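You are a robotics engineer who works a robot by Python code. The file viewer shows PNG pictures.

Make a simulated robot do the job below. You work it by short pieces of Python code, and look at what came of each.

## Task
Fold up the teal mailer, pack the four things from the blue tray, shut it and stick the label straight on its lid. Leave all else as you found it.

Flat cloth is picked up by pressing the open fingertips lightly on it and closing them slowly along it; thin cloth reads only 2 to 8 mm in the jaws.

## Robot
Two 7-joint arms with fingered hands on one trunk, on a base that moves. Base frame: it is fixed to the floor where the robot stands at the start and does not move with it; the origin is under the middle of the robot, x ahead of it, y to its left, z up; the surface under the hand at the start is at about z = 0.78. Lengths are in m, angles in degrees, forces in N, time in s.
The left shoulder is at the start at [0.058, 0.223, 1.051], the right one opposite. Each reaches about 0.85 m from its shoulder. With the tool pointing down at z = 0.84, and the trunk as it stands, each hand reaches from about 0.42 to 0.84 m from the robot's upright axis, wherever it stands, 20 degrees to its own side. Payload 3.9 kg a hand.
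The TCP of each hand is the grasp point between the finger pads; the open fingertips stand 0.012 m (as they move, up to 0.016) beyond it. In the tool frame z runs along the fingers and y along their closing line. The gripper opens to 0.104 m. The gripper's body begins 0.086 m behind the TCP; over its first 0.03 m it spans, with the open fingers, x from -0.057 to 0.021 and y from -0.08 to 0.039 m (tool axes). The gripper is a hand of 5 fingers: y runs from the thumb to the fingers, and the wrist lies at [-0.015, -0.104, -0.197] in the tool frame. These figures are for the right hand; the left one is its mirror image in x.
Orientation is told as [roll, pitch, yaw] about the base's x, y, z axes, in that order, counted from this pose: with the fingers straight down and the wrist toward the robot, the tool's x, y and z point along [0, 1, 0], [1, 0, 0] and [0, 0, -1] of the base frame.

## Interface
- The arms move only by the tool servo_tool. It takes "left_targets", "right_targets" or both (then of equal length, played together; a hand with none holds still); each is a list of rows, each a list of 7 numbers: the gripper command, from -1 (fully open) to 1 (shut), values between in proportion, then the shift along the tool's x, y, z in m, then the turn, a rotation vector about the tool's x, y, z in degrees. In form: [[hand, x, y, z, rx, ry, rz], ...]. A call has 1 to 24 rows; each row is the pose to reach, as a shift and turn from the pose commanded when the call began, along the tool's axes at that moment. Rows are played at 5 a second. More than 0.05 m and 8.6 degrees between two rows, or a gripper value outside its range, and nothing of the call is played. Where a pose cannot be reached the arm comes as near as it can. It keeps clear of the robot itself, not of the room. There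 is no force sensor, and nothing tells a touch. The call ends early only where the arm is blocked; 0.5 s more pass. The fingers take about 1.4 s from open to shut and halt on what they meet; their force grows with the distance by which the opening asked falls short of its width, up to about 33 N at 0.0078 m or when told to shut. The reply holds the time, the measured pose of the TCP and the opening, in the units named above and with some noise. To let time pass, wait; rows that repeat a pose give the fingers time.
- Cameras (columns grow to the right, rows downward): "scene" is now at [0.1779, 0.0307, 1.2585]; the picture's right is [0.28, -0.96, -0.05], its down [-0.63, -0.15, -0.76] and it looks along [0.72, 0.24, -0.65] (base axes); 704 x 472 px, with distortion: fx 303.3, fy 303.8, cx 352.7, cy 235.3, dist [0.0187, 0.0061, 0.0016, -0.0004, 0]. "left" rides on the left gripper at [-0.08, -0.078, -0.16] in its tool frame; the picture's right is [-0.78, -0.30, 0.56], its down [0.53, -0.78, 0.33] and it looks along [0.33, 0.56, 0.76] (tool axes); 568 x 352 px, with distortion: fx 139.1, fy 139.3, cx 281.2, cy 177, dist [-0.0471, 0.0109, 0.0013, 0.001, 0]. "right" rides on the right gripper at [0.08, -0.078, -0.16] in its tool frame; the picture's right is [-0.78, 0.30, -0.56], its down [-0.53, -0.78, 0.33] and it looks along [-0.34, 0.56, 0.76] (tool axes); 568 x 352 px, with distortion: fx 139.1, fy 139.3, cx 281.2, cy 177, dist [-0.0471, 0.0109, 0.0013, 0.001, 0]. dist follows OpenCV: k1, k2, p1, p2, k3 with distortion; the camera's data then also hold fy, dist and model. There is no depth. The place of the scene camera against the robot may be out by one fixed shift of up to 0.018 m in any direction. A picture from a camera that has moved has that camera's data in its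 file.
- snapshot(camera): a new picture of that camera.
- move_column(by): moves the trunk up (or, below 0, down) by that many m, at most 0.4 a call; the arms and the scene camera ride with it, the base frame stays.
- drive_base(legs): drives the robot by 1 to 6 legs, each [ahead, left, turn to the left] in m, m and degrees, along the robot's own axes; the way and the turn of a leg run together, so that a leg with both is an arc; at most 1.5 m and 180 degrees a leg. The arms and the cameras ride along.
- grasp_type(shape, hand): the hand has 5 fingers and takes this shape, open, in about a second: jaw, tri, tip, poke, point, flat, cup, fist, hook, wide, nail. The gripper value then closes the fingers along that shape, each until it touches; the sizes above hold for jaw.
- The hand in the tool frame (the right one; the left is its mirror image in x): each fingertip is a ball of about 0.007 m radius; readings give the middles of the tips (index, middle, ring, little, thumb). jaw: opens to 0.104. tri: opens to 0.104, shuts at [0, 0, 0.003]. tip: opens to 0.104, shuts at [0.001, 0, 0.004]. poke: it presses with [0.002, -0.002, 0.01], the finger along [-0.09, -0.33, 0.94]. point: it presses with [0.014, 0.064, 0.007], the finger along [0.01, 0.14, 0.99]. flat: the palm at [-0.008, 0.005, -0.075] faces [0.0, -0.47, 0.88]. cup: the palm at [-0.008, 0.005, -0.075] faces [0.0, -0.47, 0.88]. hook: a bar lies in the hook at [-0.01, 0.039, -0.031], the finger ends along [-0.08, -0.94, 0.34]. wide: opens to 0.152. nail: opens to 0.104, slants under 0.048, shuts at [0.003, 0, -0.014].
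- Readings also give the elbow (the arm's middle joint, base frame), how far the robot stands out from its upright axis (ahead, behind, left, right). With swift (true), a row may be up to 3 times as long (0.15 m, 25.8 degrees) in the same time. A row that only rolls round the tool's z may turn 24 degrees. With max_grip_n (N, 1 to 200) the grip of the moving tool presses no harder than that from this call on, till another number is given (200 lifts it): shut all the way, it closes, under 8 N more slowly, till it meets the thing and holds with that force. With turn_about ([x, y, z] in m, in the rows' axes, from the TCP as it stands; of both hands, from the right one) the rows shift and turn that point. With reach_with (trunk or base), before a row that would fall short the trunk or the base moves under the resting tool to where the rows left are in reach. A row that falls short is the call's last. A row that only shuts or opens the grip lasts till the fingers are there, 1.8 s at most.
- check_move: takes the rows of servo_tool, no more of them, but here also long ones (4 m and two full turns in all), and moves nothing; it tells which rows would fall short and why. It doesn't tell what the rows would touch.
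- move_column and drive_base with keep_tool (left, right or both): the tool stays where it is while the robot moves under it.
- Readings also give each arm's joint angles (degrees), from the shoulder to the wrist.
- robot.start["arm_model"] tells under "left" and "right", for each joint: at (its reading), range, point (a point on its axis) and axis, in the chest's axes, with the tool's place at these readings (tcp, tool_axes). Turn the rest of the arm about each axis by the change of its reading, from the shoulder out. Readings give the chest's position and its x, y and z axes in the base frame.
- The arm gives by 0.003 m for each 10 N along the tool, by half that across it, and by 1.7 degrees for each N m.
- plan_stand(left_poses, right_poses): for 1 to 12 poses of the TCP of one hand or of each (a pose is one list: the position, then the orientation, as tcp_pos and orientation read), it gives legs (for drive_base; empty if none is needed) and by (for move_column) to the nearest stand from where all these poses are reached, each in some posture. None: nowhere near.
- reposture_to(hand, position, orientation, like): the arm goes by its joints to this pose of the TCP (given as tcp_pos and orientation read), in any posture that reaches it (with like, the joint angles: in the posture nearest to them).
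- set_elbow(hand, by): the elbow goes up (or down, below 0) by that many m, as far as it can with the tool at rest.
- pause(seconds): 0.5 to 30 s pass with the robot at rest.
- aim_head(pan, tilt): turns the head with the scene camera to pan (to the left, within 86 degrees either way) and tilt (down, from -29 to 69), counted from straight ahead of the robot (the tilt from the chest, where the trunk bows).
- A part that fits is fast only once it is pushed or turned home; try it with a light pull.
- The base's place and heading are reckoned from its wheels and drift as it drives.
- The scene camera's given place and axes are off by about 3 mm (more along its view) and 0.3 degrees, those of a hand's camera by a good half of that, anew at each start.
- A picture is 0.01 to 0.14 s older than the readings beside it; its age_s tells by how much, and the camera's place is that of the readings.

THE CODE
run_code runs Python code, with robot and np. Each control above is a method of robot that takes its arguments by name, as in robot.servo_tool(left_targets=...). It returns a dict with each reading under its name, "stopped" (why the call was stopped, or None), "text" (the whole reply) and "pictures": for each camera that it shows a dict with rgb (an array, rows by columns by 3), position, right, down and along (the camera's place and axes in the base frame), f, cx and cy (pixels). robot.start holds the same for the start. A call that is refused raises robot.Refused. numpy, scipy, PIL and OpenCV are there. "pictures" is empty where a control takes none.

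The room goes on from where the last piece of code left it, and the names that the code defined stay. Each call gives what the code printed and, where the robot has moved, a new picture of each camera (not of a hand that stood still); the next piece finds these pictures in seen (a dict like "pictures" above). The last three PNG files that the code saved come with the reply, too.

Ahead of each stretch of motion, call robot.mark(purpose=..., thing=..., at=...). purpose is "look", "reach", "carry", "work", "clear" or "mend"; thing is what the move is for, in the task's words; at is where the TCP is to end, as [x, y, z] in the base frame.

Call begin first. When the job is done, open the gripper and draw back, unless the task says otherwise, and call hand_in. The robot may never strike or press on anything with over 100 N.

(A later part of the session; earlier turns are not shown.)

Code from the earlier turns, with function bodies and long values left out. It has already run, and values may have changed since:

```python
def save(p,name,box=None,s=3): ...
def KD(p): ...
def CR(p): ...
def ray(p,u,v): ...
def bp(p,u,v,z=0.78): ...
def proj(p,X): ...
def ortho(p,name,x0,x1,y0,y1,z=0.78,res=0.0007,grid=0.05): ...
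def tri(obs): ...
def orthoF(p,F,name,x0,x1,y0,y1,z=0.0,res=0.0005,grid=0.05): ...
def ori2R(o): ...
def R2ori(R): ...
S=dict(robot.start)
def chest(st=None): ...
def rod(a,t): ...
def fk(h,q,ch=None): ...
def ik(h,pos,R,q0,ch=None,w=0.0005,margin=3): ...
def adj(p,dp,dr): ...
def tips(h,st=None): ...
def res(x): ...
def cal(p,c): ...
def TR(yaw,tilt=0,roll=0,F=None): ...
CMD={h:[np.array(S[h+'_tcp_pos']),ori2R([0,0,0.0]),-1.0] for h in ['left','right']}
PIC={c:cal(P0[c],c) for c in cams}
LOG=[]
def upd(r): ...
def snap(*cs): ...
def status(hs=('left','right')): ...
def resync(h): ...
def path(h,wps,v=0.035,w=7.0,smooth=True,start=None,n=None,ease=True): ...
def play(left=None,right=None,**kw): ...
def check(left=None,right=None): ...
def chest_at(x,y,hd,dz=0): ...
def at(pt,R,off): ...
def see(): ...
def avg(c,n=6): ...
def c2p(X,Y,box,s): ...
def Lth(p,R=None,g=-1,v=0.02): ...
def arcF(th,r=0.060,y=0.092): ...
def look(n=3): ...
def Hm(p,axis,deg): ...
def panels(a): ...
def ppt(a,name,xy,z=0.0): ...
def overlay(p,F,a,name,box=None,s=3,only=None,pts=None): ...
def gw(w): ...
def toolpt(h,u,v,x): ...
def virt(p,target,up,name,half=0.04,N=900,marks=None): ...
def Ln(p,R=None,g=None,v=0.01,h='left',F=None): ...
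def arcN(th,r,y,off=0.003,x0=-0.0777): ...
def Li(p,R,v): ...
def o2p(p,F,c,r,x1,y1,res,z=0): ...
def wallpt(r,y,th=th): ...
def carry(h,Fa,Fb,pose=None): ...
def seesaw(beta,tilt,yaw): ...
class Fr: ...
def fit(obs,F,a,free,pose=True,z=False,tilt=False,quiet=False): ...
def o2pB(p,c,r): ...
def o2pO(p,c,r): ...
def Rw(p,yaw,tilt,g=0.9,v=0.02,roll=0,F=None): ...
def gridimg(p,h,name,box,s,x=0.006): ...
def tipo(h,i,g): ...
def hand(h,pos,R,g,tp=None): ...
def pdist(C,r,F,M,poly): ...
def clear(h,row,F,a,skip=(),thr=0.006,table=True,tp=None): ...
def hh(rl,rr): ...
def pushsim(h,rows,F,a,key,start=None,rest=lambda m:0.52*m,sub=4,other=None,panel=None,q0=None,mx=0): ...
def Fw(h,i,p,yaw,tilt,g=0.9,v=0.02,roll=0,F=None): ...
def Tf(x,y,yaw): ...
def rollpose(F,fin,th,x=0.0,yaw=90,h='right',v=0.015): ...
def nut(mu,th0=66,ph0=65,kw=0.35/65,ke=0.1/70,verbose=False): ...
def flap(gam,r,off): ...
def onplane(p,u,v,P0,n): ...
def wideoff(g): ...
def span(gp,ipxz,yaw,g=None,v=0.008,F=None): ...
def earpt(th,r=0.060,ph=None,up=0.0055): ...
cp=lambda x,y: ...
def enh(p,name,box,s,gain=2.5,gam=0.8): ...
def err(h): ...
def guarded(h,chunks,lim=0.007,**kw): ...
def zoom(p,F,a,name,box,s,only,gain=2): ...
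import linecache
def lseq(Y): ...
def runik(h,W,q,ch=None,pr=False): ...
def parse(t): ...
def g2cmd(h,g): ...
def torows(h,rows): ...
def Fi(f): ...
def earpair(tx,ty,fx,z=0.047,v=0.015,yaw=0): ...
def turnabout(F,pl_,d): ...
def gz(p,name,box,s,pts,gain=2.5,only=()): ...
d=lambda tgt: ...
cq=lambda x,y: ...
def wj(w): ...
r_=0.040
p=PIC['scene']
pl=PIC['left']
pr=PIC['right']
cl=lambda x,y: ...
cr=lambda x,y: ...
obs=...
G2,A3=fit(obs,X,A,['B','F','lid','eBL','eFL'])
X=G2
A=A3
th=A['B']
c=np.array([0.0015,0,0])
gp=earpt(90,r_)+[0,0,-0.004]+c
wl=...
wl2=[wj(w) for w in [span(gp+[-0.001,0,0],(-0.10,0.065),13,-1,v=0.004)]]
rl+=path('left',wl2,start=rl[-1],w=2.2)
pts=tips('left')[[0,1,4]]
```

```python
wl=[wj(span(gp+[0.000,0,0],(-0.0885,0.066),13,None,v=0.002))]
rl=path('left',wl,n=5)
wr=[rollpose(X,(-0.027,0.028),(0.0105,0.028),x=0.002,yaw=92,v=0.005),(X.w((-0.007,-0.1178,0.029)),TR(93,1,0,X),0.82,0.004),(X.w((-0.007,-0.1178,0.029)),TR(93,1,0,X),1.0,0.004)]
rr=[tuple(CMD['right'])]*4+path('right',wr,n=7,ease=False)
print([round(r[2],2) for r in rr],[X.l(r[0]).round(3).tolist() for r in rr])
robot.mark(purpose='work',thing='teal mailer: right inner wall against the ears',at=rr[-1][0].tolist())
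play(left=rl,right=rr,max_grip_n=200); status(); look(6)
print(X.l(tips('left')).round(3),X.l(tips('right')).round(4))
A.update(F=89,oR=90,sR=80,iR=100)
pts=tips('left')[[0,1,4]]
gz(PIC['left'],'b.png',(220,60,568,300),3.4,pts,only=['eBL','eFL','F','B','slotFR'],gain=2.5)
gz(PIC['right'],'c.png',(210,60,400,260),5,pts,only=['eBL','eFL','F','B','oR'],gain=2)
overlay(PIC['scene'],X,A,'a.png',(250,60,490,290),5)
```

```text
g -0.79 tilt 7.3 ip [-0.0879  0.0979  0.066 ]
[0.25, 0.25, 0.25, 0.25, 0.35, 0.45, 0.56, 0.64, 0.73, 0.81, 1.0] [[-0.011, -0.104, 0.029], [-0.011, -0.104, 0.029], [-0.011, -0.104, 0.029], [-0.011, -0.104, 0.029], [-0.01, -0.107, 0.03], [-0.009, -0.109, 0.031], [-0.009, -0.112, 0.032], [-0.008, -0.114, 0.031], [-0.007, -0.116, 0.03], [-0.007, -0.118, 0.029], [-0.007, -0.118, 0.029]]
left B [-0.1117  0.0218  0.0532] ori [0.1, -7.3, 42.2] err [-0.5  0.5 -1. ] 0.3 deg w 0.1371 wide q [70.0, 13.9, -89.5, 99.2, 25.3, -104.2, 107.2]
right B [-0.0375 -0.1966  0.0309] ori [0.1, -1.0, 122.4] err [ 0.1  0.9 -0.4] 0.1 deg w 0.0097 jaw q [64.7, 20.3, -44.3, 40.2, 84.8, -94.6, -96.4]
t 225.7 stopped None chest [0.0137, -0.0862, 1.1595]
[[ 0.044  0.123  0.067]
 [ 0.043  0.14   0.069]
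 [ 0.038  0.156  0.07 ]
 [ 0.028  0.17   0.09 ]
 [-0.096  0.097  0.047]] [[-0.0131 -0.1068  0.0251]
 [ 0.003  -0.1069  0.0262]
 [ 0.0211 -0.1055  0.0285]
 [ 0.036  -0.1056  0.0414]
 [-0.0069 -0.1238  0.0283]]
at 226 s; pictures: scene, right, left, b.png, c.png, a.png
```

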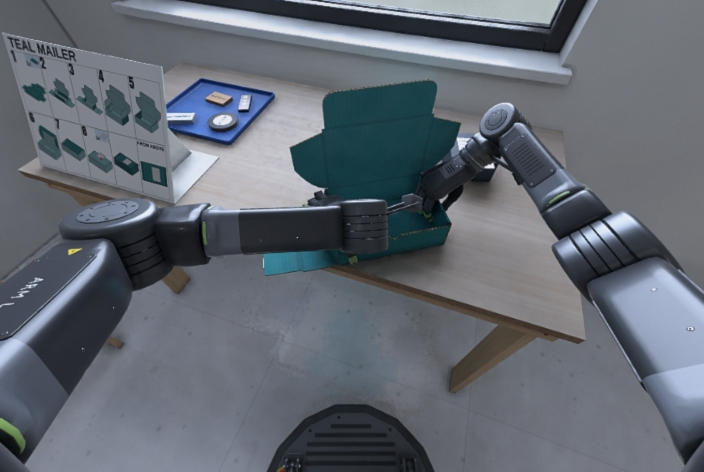

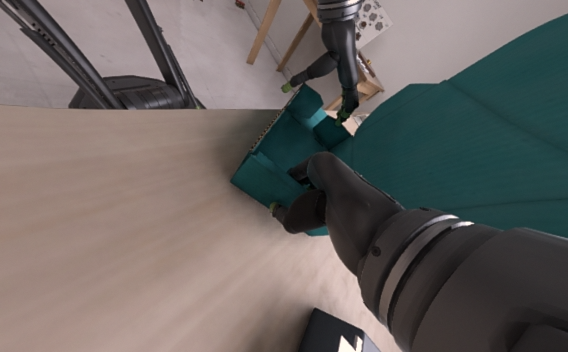

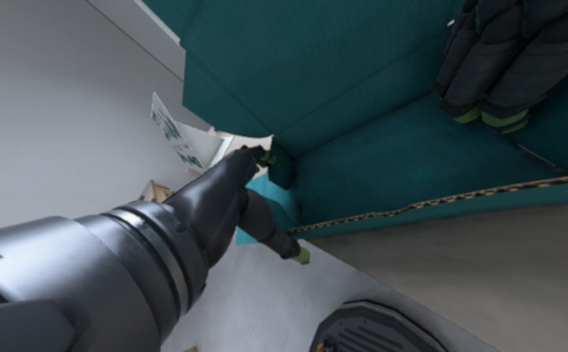

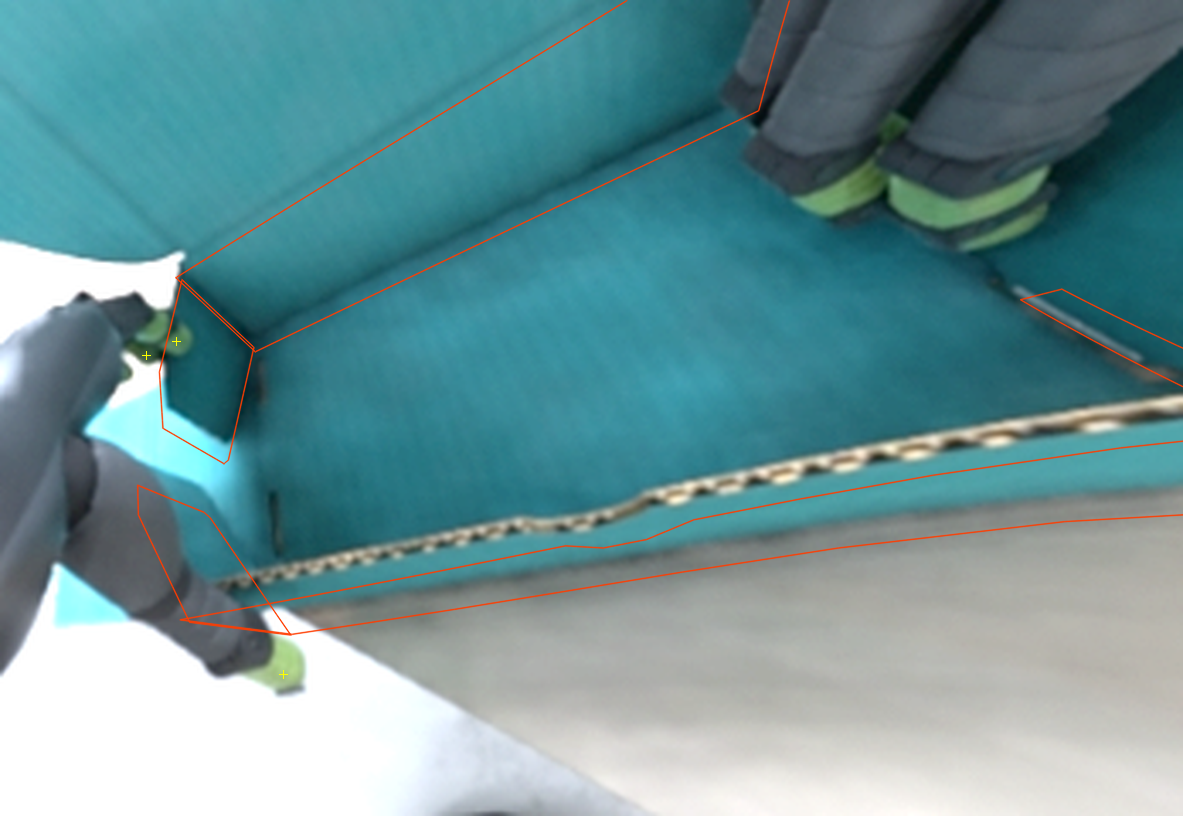

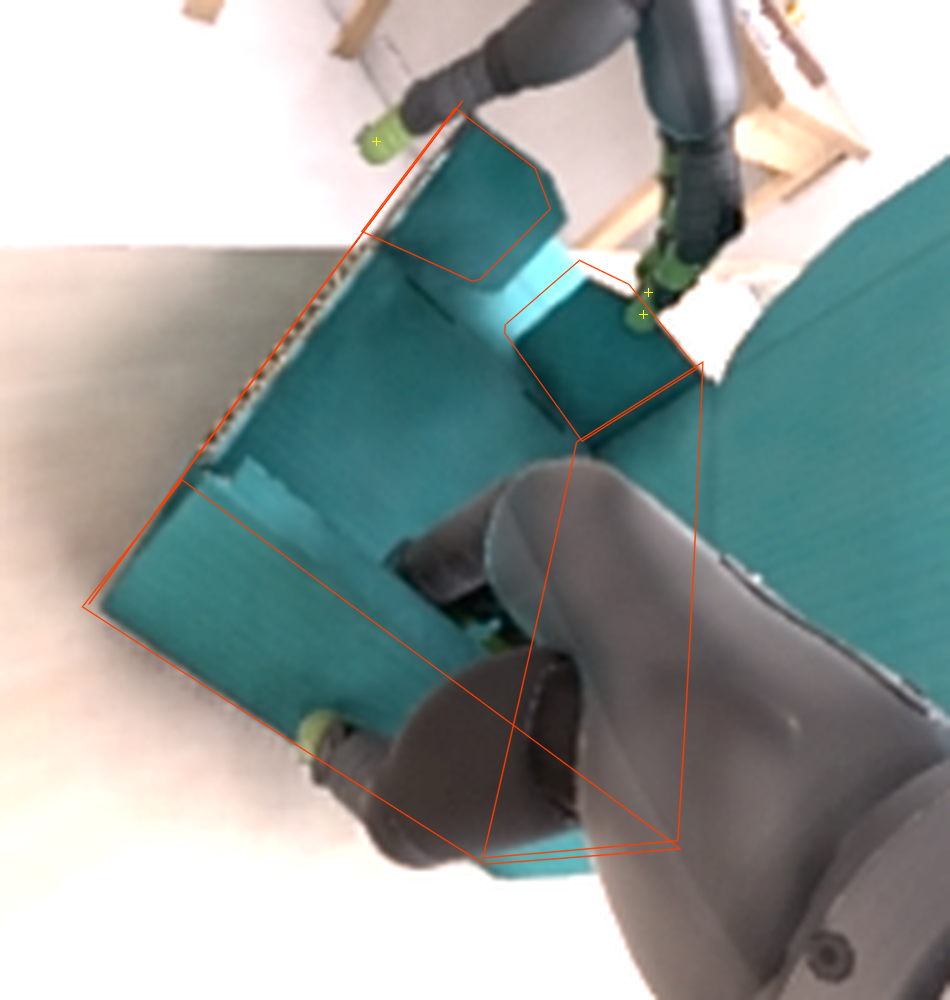

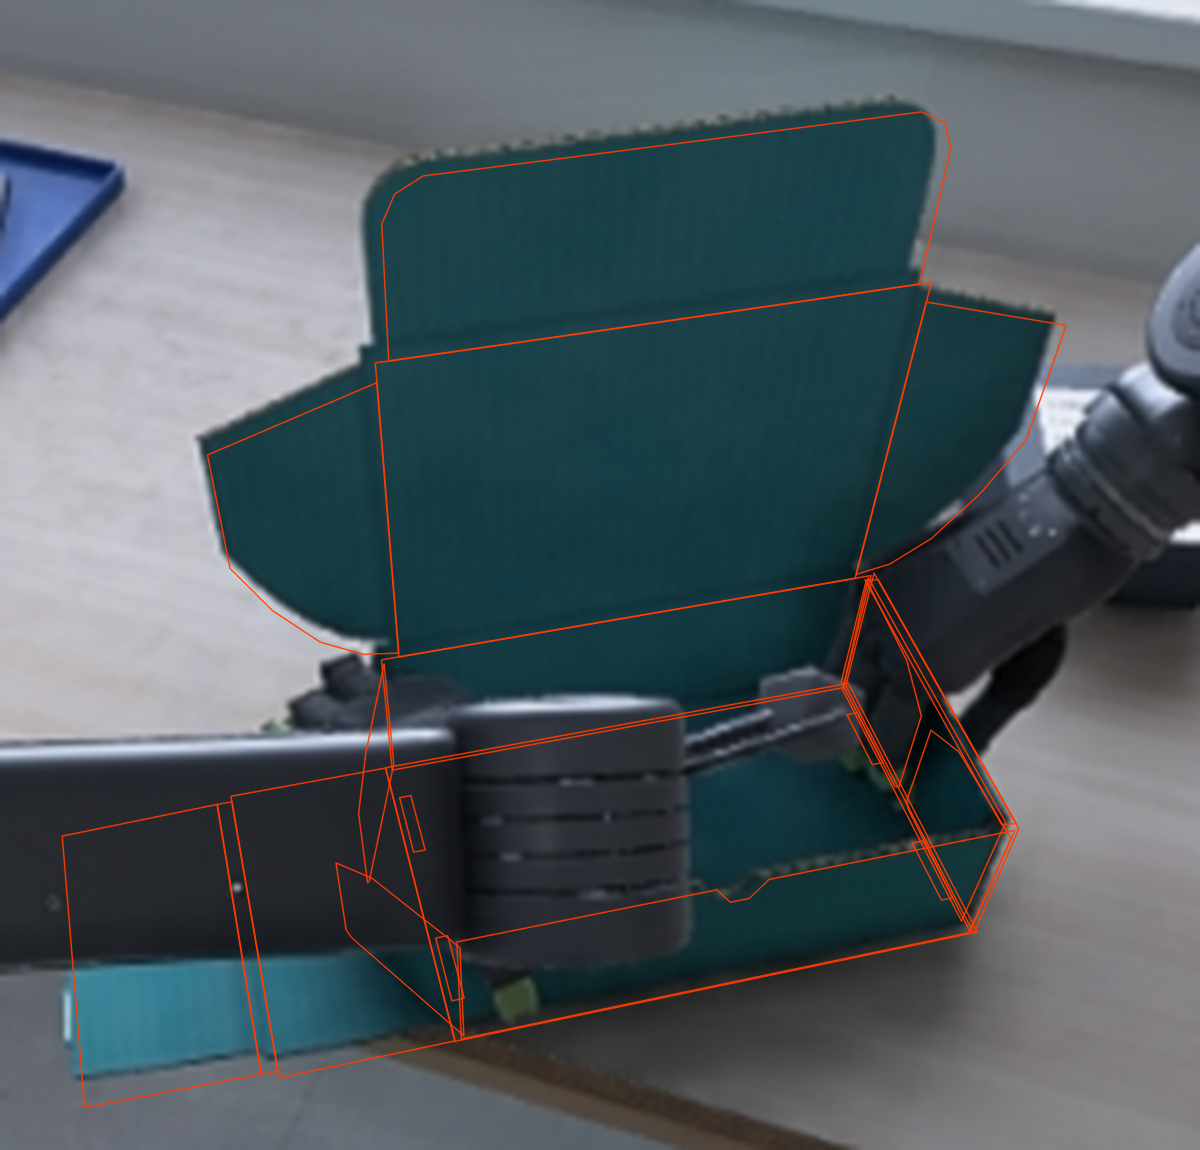

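```python
p=PIC['scene']; pl=PIC['left']; pr=PIC['right']
cq=lambda x,y:c2p(x,y,(250,60),5); cl=lambda x,y:c2p(x,y,(220,60),3.4); cr=lambda x,y:c2p(x,y,(210,60),5)
obs=[(p,cq(196,438),'dL',(0.279,0.175)),(p,cq(1056,315),'dR',(0.279,-0.175)),(p,cq(920,270),'lid',(0.3085,-0.109)),(p,cq(359,347),'lid',(0.3085,0.109)),(p,cq(968,918),'base',(-0.079,-0.121,-0.003)),(p,cq(735,892),'F',(-0.1435,0.0,-0.0015)),(p,cq(268,1058),'oL',(-0.079,0.1955)),(p,cq(77,1080),'iL',(-0.0735,0.2755)),(p,cq(1006,826),'F',(-0.1545,-0.117,-0.0015)),
(pl,cl(55,627),'iL',(-0.0735,0.2755)),(pl,cl(182,256),'B',(0.1545,0.117)),(pl,cl(262,380),'base',(0.042,0.114)),(pl,cl(275,523),'base',(-0.042,0.114)),(pl,cl(226,442),'eBL',(0.0845,0.1905)),(pl,cl(166,406),'eBL',(0.1355,0.1916,-0.0015)),(pl,cl(1080,335),'base',(-0.042,-0.1135)),(pl,cl(572,526),'F',(-0.1435,0.0,-0.0015)),
(pr,cr(100,608),'base',(-0.079,-0.121,-0.003)),(pr,cr(495,880),'base',(0.079,-0.121,-0.003)),(pr,cr(469,117),'F',(-0.1545,0.117,-0.0015)),(pr,cr(515,345),'eBL',(0.0845,0.1905)),(pr,cr(590,277),'eBL',(0.1355,0.1916,-0.0015)),(pr,cr(490,291),'eFL',(-0.0845,0.1905)),(pr,cr(569,218),'eFL',(-0.1355,0.1916)),(pr,cr(718,385),'B',(0.1545,0.117)),(pr,cr(198,460),'F',(-0.1545,-0.117,-0.0015)),(pr,cr(203,476),'oR',(-0.079,-0.1955,-0.003))]
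G2,A3=fit(obs,X,A,['B','F','lid','eBL','eFL','oR'])
X=G2;A=A3
print(X.l(tips('left')).round(3),X.l(tips('right')).round(4),X.l(CMD['right'][0]),R2ori(CMD['right'][1])[2]-X.yaw)
_=avg('left',16); enh(PIC['left'],'a.png',(490,125,568,185),14,3.2,0.9)
```

```text
pose [ 0.5737 -0.0055  0.7823] T [ 0.128  -0.0977  0.    ] yaw 27.63 pitch 0.0 roll 0.0 {'B': 89.1, 'F': 88.5, 'lid': 1.6, 'eBL': 74.5, 'eFL': 55.7, 'oR': 91.6} res [1.5, -1.8, 1.2, 0.8, 1.0, 0.4, 2.1, -1.3, -0.7, 2.5, -2.1, 0.0, -0.8, -1.1, -1.1, -0.8, -0.7, 0.7, -0.7, 0.7, -1.6, 1.5, 0.0, 0.8, 0.4, 1.1, 0.8, 0.3, -0.2, -0.2, -2.1, 1.2, 4.8, -0.3, -0.6, 0.3, -1.8, -0.8, 2.4, -0.5, 0.7, -0.4, 1.3, 0.2, 0.9, -0.4, -0.4, 0.3, 0.1, -1.0, 1.0, 0.7, 0.7, 0.6]
[[ 0.032  0.122  0.067]
 [ 0.031  0.139  0.069]
 [ 0.026  0.155  0.07 ]
 [ 0.015  0.169  0.09 ]
 [-0.106  0.091  0.047]] [[-0.0171 -0.1095  0.0251]
 [-0.001  -0.1091  0.0262]
 [ 0.017  -0.1071  0.0285]
 [ 0.032  -0.1068  0.0414]
 [-0.0104 -0.1263  0.0283]] [-0.01064289 -0.12029653  0.029     ] 94.82466441955157
at 226 s; pictures: a.png
```

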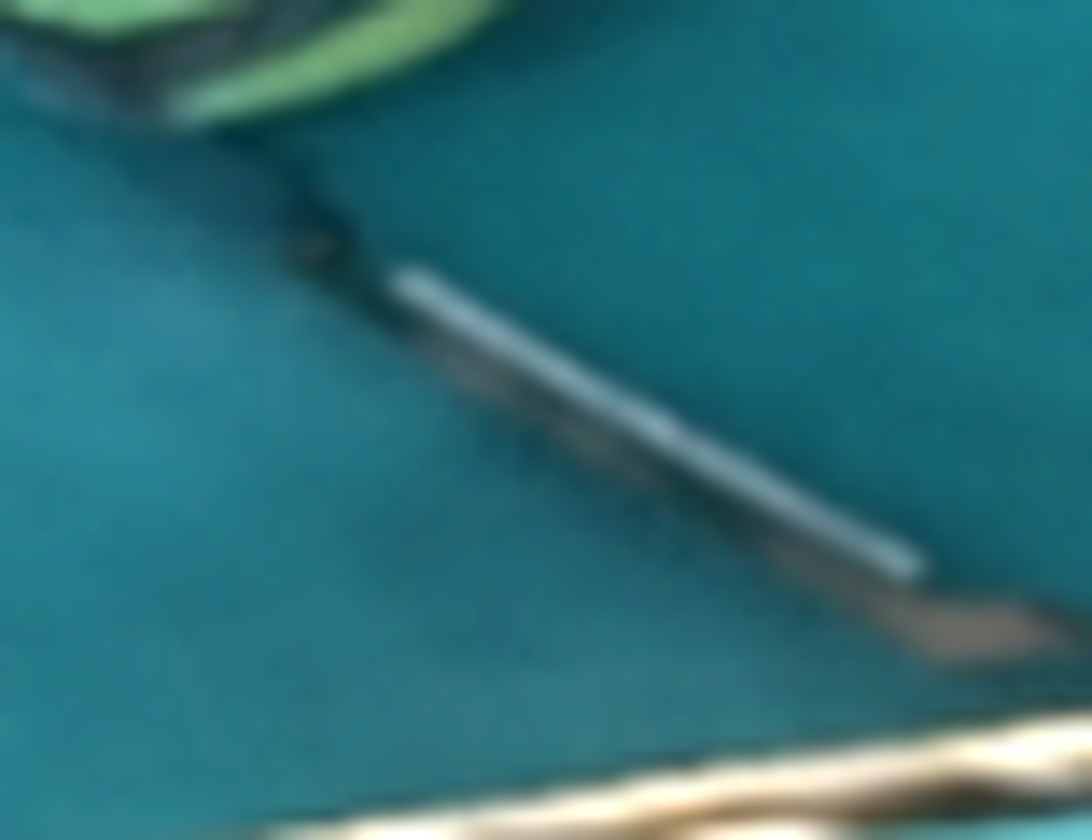

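```python
l0=CMD['left']; Rp=(CMD['right'][0],CMD['right'][1],0.85)
wl=[(l0[0]+X.R@np.array([-0.010,0.002,0.012]),l0[1],l0[2],0.008),(l0[0]+X.R@np.array([-0.022,-0.002,0.048]),TR(10,5,0,X),l0[2],0.025),Fw('left',0,(-0.045,-0.01,0.115),-2,7,-0.5,v=0.045),Fw('left',0,(-0.062,-0.07,0.108),-8,8,-0.1,v=0.04),Fw('left',0,(-0.061,-0.1158,0.093),-8,8,-0.1,v=0.022)]
rl=path('left',wl); print(len(rl))
for r in rl: print(X.l(r[0]).round(3),round(r[2],2),clear('left',r,X,A,thr=0.004),hh(r,Rp))
ok=all(float(hh(r,Rp).split()[-1])>8 for r in rl)
if ok:
    robot.mark(purpose='reach',thing='teal mailer: top of the right inner wall',at=rl[-1][0].tolist())
    play(left=rl); status(); look(6); P0=dict(PIC)
    print(X.l(tips('left')).round(4),X.l(tips('right')).round(4))
    pts=np.r_[tips('left')[[0,4]]]
    gz(PIC['left'],'b.png',(255,155,335,235),12,pts,only=['sR','F','oR'])
    gz(PIC['right'],'c.png',(225,125,305,195),14,pts,only=['sR','F','oR'])
    overlay(PIC['scene'],X,A,'a.png',(250,60,490,290),4)
```

```text
12
[-0.04   0.109  0.055] -1.61 ['eBL:mid0.94 -3'] cam-idx0.00 131
[-0.045  0.11   0.061] -1.61 ['eBL:mid1.00 -1'] cam-idx0.00 138
[-0.051  0.11   0.074] -1.61 [] cam-idx0.00 151
[-0.058  0.107  0.096] -1.61 [] cam-idx0.00 172
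[-0.067  0.081  0.103] -1.34 [] idx0.61-mid0.00 153
[-0.076  0.048  0.107] -1.02 [] idx0.78-mid0.00 119
[-0.086  0.016  0.11 ] -0.69 [] idx0.83-mid0.00 87
[-0.092 -0.018  0.111] -0.39 [] idx0.89-idx0.00 54
[-0.096 -0.055  0.107] -0.13 [] idx0.83-idx0.00 26
[-0.096 -0.077  0.101] -0.1 [] idx0.83-idx0.00 17
[-0.096 -0.096  0.094] -0.1 [] mid0.83-idx0.00 12
[-0.096 -0.105  0.091] -0.1 [] ring0.83-idx0.00 12
left B [-0.1246 -0.2002  0.0938] ori [0.0, -7.9, 19.4] err [-0.3 -0.6  0. ] 0.2 deg w 0.057 wide q [75.4, -15.8, -90.5, 73.4, 27.8, -91.7, 92.9]
right B [-0.0373 -0.1968  0.0311] ori [0.1, -1.0, 122.3] err [ 0.3  0.7 -0.2] 0.2 deg w 0.0085 jaw q [64.7, 20.1, -44.4, 39.9, 84.7, -94.5, -96.4]
t 229.2 stopped None chest [0.0138, -0.0876, 1.1606]
[[-0.0629 -0.1171  0.0922]
 [-0.0597 -0.0996  0.0918]
 [-0.0558 -0.0837  0.0968]
 [-0.054  -0.0682  0.1088]
 [-0.132  -0.1005  0.0833]] [[-0.0172 -0.1106  0.0259]
 [-0.0009 -0.1093  0.0264]
 [ 0.0155 -0.108   0.0298]
 [ 0.0309 -0.1076  0.0411]
 [-0.0095 -0.1278  0.0273]]
at 229 s; pictures: scene, left, b.png, c.png, a.png
```

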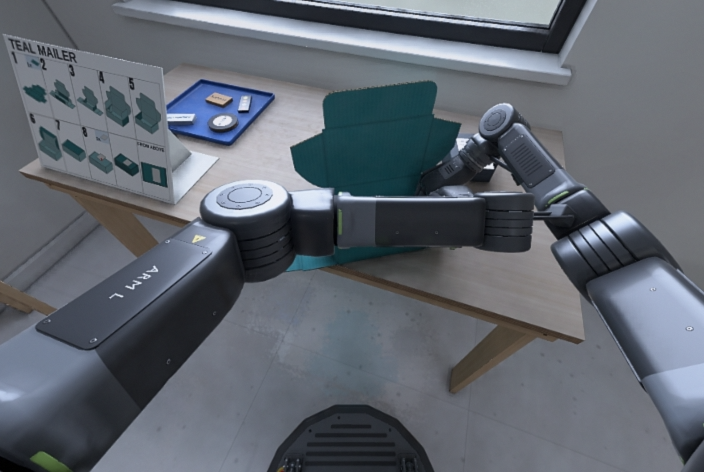

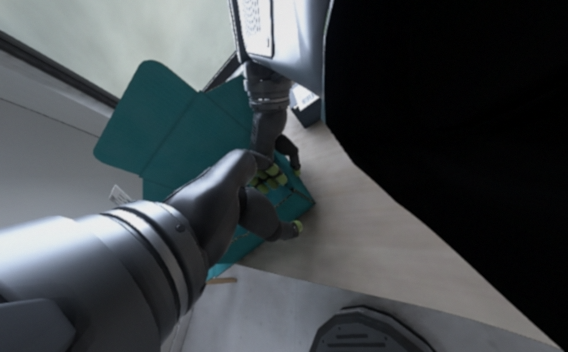

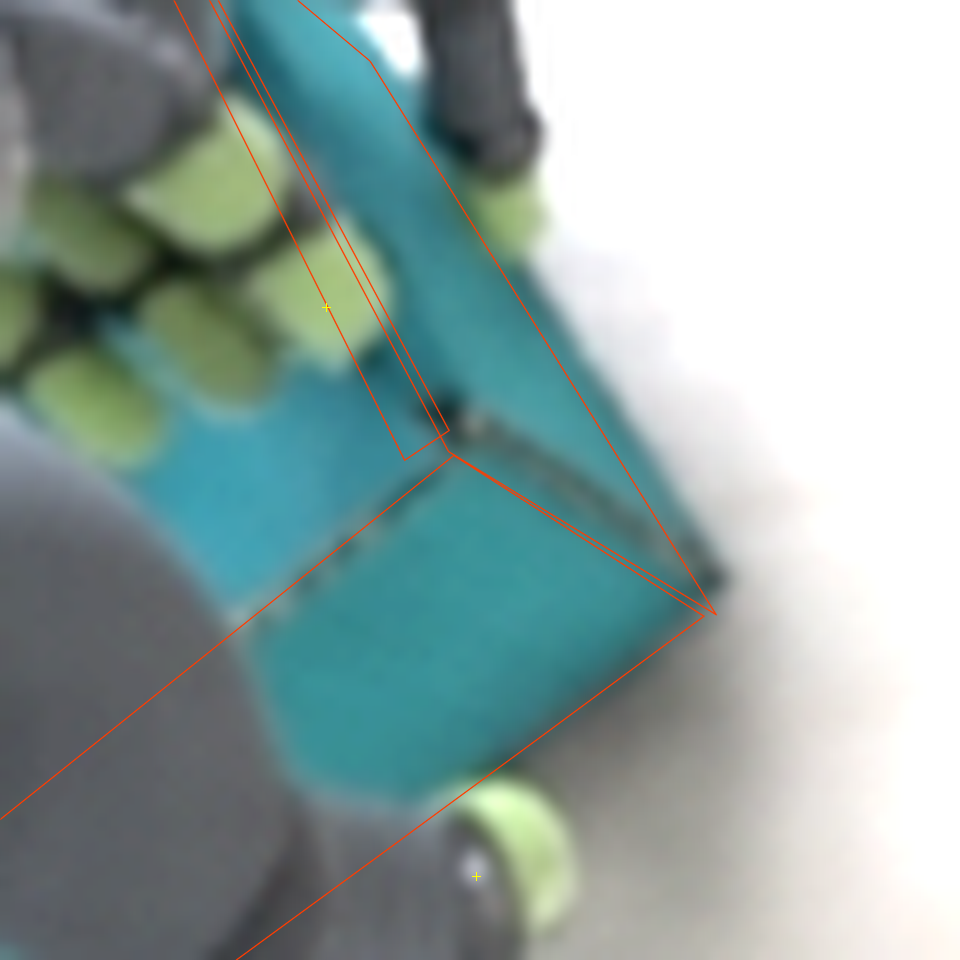

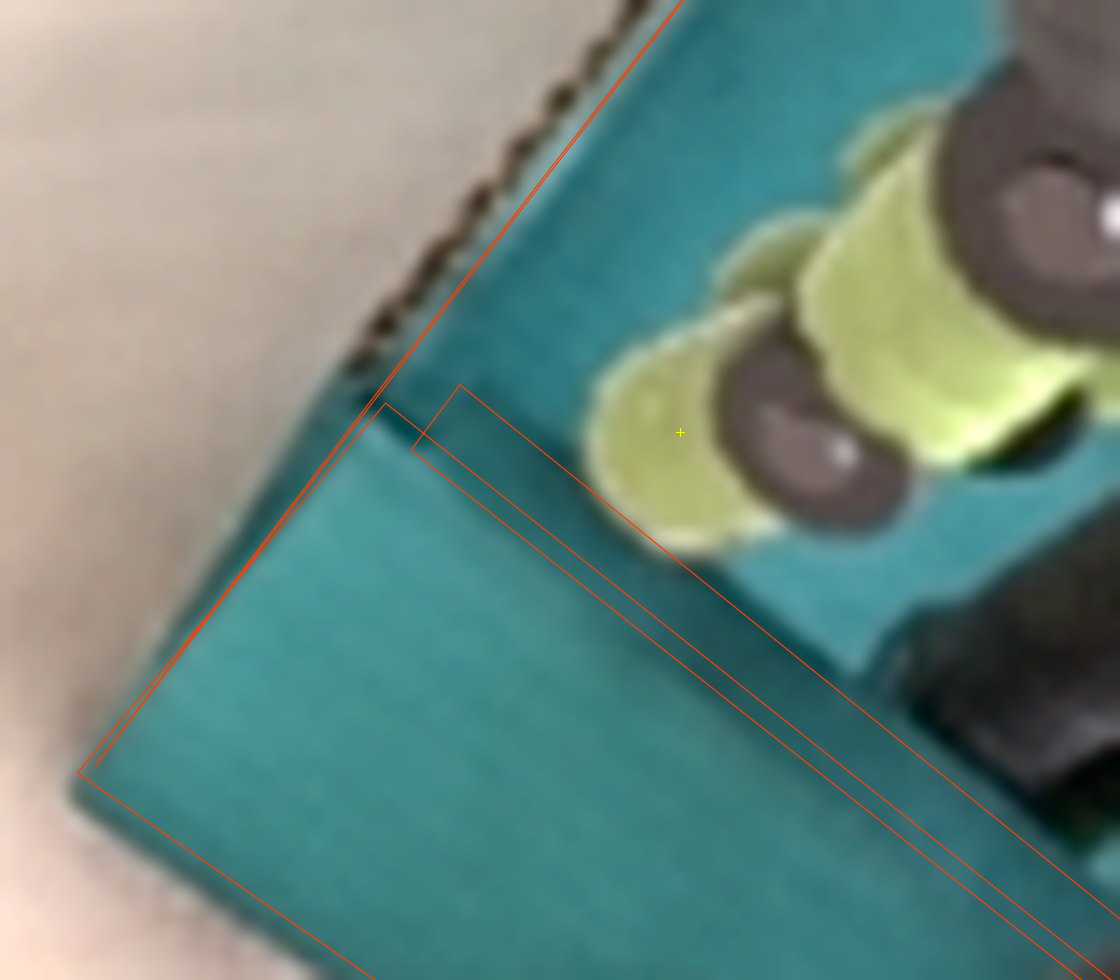

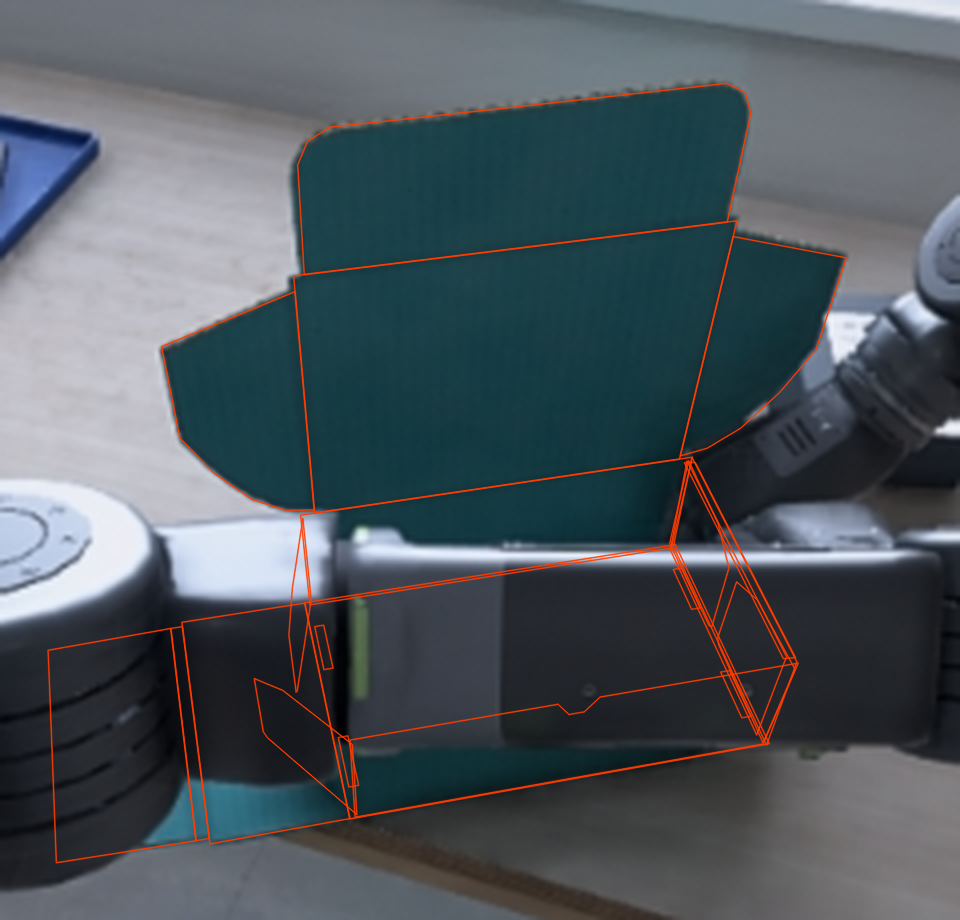

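```python
_,_,ptsR=fk('right',S['right_joint angles']); ptsR=np.array(ptsR)
def segd(P,a,b): t=np.clip((P-a)@(b-a)/((b-a)@(b-a)),0,1); return np.linalg.norm(P-a-t*(b-a))
w2=(CMD['left'][0]+X.R@np.array([0.001,0.0022,-0.0175]),CMD['left'][1],CMD['left'][2],0.004)
for w in (CMD['left'],w2):
    cam=w[0]+w[1]@np.array([-0.08,-0.078,-0.16]); print('cam',X.l(cam).round(3),[round(segd(cam,ptsR[i],ptsR[i+1]),3) for i in range(len(ptsR)-1) if np.linalg.norm(ptsR[i]-ptsR[i+1])>1e-3],hh(w,Rp))
print(X.l(ptsR).round(3))
_=check(left=[w2[:3]])
```

```text
cam [-0.205 -0.17   0.239] [np.float64(0.388), np.float64(0.294), np.float64(0.088), np.float64(0.043), np.float64(0.049), np.float64(0.222)] ring0.83-idx0.00 12
cam [-0.204 -0.168  0.222] [np.float64(0.395), np.float64(0.3), np.float64(0.092), np.float64(0.045), np.float64(0.049), np.float64(0.218)] mid0.78-idx0.17 13
[[-0.53   0.028  0.376]
 [-0.544 -0.04   0.376]
 [-0.472 -0.09   0.332]
 [-0.289 -0.196  0.241]
 [-0.194 -0.216  0.227]
 [ 0.012 -0.227  0.225]
 [ 0.009 -0.193  0.182]]
every row is in reach
left fingertips at the last pose, as now bent (base frame): [[0.571, -0.134, 0.857], [0.565, -0.118, 0.857], [0.56, -0.103, 0.861], [0.555, -0.088, 0.873], [0.502, -0.153, 0.848]]
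at 229 s; pictures: scene
```

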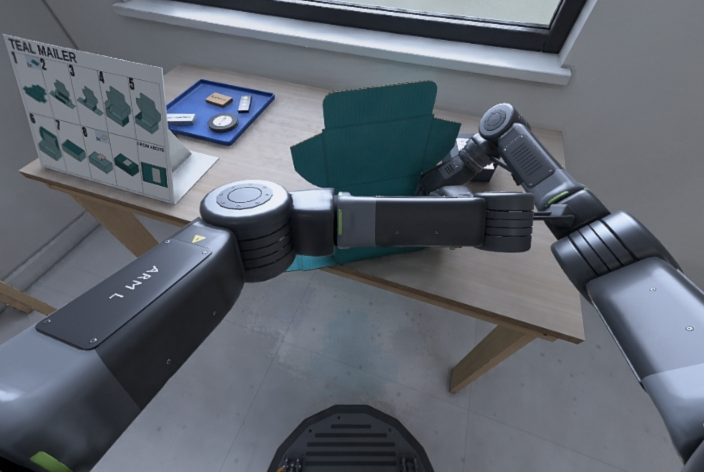

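```python
off=X.l(tips('left'))[0]-np.array([-0.061,-0.1158,0.093]); print(off)
tg=lambda z:np.array([-0.063,-0.1148,z])-off
w1=Fw('left',0,tg(0.087),-15,8,-0.1,v=0.004); w2=Fw('left',0,tg(0.0745),-15,8,-0.1,v=0.004)
for w in (w1,w2):
    cam=w[0]+w[1]@np.array([-0.08,-0.078,-0.16]); print(min(round(segd(cam,ptsR[i],ptsR[i+1]),3) for i in range(len(ptsR)-1)),hh(w,Rp))
robot.mark(purpose='work',thing='teal mailer: press the right tabs into their slots',at=w2[0].tolist())
play(left=path('left',[w1,w2],n=6)); print(X.l(tips('left'))[0].round(4),X.l(tips('right')).round(4)); status()
look(6); P1=dict(PIC)
play(right=[tuple(CMD['right'])]*2,max_grip_n=8); print(X.l(tips('left'))[0].round(4),X.l(tips('right')).round(4)); status()
for t in LOG[-2:]: print([l for l in t.split('\n') if not l.split(':')[0] in S])
look(6)
pts=np.r_[tips('left')[[0,4]]]
gz(P1['right'],'a.png',(225,125,305,195),14,pts,only=['sR','F','oR'])
gz(PIC['left'],'b.png',(255,155,335,235),12,pts,only=['sR','F','oR'])
gz(PIC['right'],'c.png',(225,125,305,195),14,pts,only=['sR','F','oR'])
```

```text
[-0.00190633 -0.00127318 -0.00084674]
0.061 ring0.83-idx0.00 10
0.062 ring0.83-idx0.17 11
[-0.0621 -0.1151  0.0856] [[-0.0156 -0.1109  0.0242]
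 [ 0.001  -0.1111  0.0262]
 [ 0.0165 -0.1099  0.0274]
 [ 0.0308 -0.1084  0.0392]
 [-0.0087 -0.1291  0.0263]]
left B [-0.126  -0.1944  0.0855] ori [-0.4, -9.3, 12.4] err [-1.6 -1.8  9.4] 1.4 deg w 0.0582 wide q [74.7, -11.7, -91.9, 78.6, 25.8, -86.9, 90.0]
right B [-0.0373 -0.1977  0.0292] ori [0.1, -0.9, 122.3] err [ 0.6 -0.1 -2.1] 0.2 deg w 0.0092 jaw q [64.7, 19.8, -44.5, 39.1, 84.6, -94.2, -97.0]
t 230.9 stopped None chest [0.0126, -0.0871, 1.1615]
[-0.0631 -0.1139  0.0859] [[-0.0167 -0.1103  0.0242]
 [-0.0009 -0.1088  0.0266]
 [ 0.0153 -0.1074  0.0284]
 [ 0.0314 -0.1092  0.0403]
 [-0.0104 -0.1289  0.0252]]
left B [-0.1259 -0.1944  0.0861] ori [-0.2, -9.4, 12.6] err [-1.5 -1.8 10. ] 1.4 deg w 0.058 wide q [74.6, -11.8, -91.9, 78.2, 25.7, -86.9, 90.0]
right B [-0.0378 -0.1968  0.0307] ori [0.0, -1.0, 122.3] err [-0.2  0.6 -0.6] 0.2 deg w 0.0072 jaw q [64.8, 19.9, -44.4, 39.3, 84.7, -94.4, -96.8]
t 232.5 stopped None chest [0.0136, -0.0869, 1.1609]
[]
[]
at 233 s; pictures: scene, left, a.png, b.png, c.png
```

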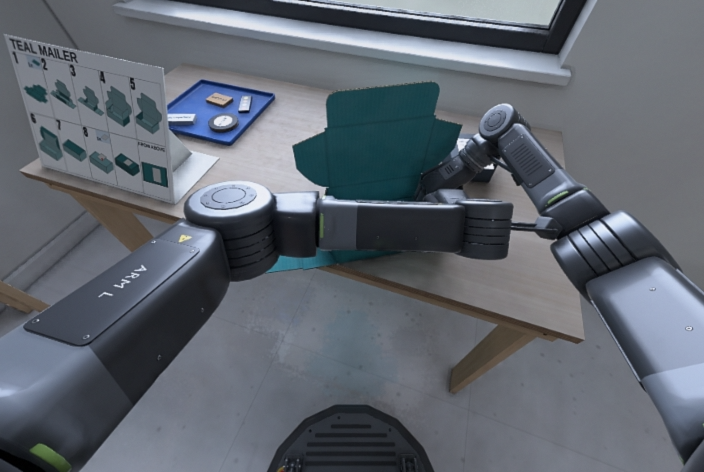

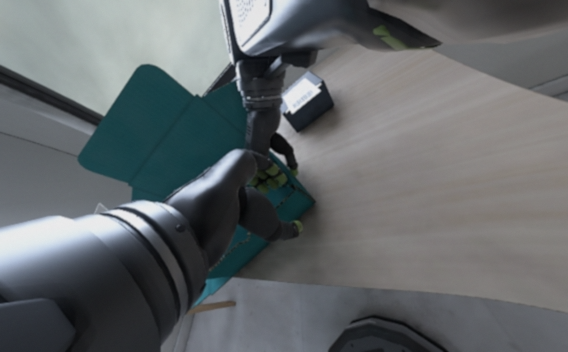

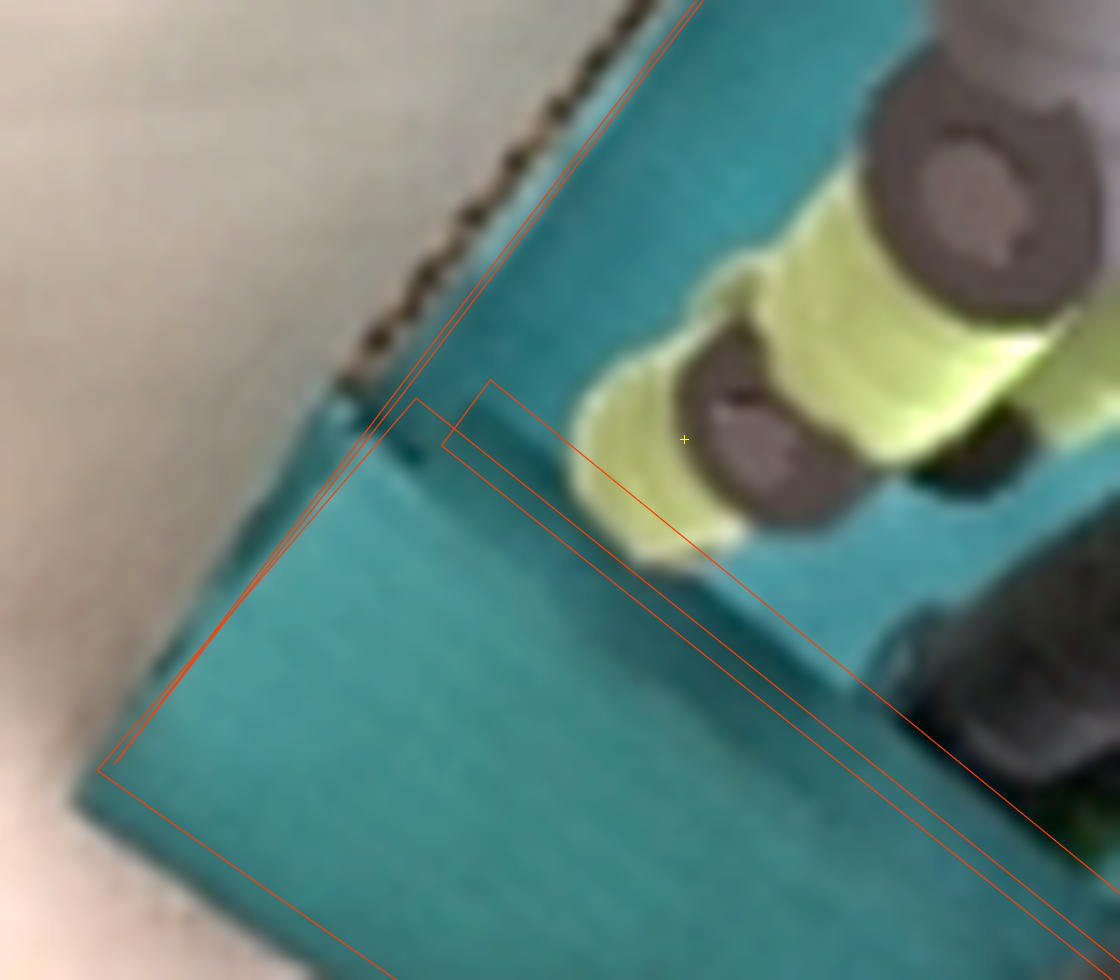

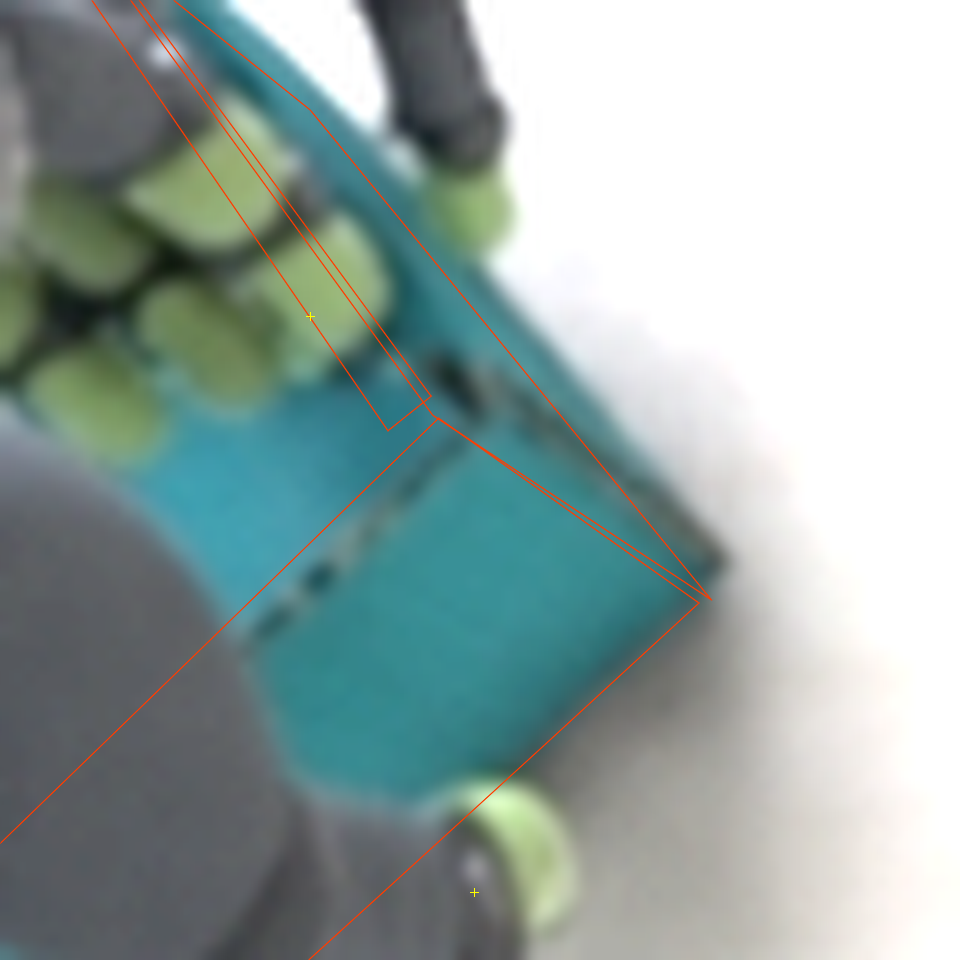

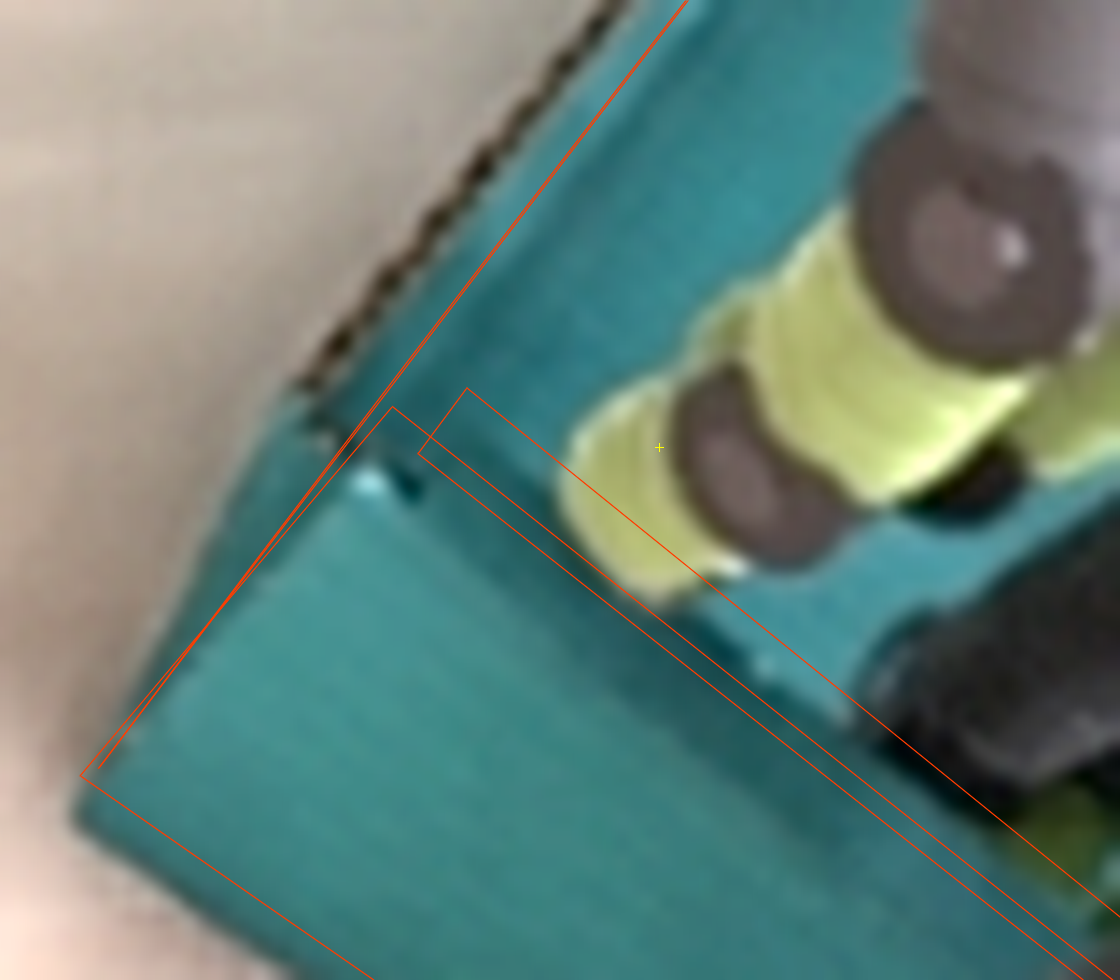

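```python
l0=CMD['left']
wl=[(np.array(S['left_tcp_pos'])+[0,0,0.012],l0[1],-0.15,0.012),earpair(-0.135,-0.03,-0.060,0.108,0.04,yaw=-8),earpair(-0.068,0.13,0.007,0.104,0.045),earpair(-0.052,0.168,0.023,0.092,0.02)]
rl=path('left',wl); print(len(rl),wl[-1][2])
for r in rl: print(X.l(r[0]).round(3),clear('left',r,X,A,thr=0.008),hh(r,Rp))
robot.mark(purpose='reach',thing='teal mailer: left ears',at=rl[-1][0].tolist())
play(left=rl); status(); look(6); _=avg('left',16)
print(X.l(tips('left')).round(3),X.l(tips('right')).round(4))
overlay(PIC['scene'],X,A,'a.png',(250,60,490,290),5)
enh(PIC['left'],'b.png',(410,60,568,170),7,3.2,0.9)
zoom(PIC['right'],X,A,'c.png',(210,60,400,260),5,['oR','F','B','eBL','eFL'],2.5)
```

```text
11 -0.15384615384615397
[-0.095 -0.099  0.08 ] ['eFR:idx1.00 5', 'oR:idx1.00 1', 'sR:idx1.00 -2', 'iR:idx1.00 -0'] ring0.83-idx0.11 10
[-0.096 -0.099  0.092] [] ring0.83-idx0.00 10
[-0.097 -0.076  0.101] [] idx0.83-idx0.00 16
[-0.097 -0.038  0.109] [] idx0.83-idx0.00 37
[-0.084  0.002  0.11 ] [] idx0.83-idx0.00 69
[-0.068  0.041  0.109] [] idx0.72-mid0.00 106
[-0.051  0.081  0.108] [] idx0.67-mid0.00 145
[-0.034  0.121  0.107] [] idx0.61-mid0.00 186
[-0.025  0.143  0.103] [] cam-idx0.00 200
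[-0.018  0.16   0.097] [] cam-idx0.00 206
[-0.015  0.168  0.095] [] cam-idx0.00 210
left B [-0.1022  0.0846  0.0947] ori [0.0, 0.3, 27.7] err [-1.7  0.1 -2.6] 0.3 deg w 0.0599 wide q [75.9, 30.8, -85.3, 108.6, 38.1, -90.0, 89.0]
right B [-0.0377 -0.1959  0.0336] ori [0.1, -1.0, 122.4] err [-0.3  1.5  2.3] 0.1 deg w 0.0071 jaw q [64.9, 20.1, -44.3, 40.0, 84.8, -94.6, -96.4]
t 235.5 stopped None chest [0.0131, -0.0869, 1.1608]
[[ 0.021  0.163  0.089]
 [ 0.02   0.18   0.088]
 [ 0.021  0.196  0.092]
 [ 0.023  0.212  0.105]
 [-0.053  0.169  0.09 ]] [[-0.0164 -0.1095  0.0271]
 [ 0.0011 -0.1088  0.0294]
 [ 0.0157 -0.1065  0.0312]
 [ 0.0318 -0.1083  0.0432]
 [-0.01   -0.128   0.0281]]
at 236 s; pictures: scene, left, a.png, b.png, c.png
```

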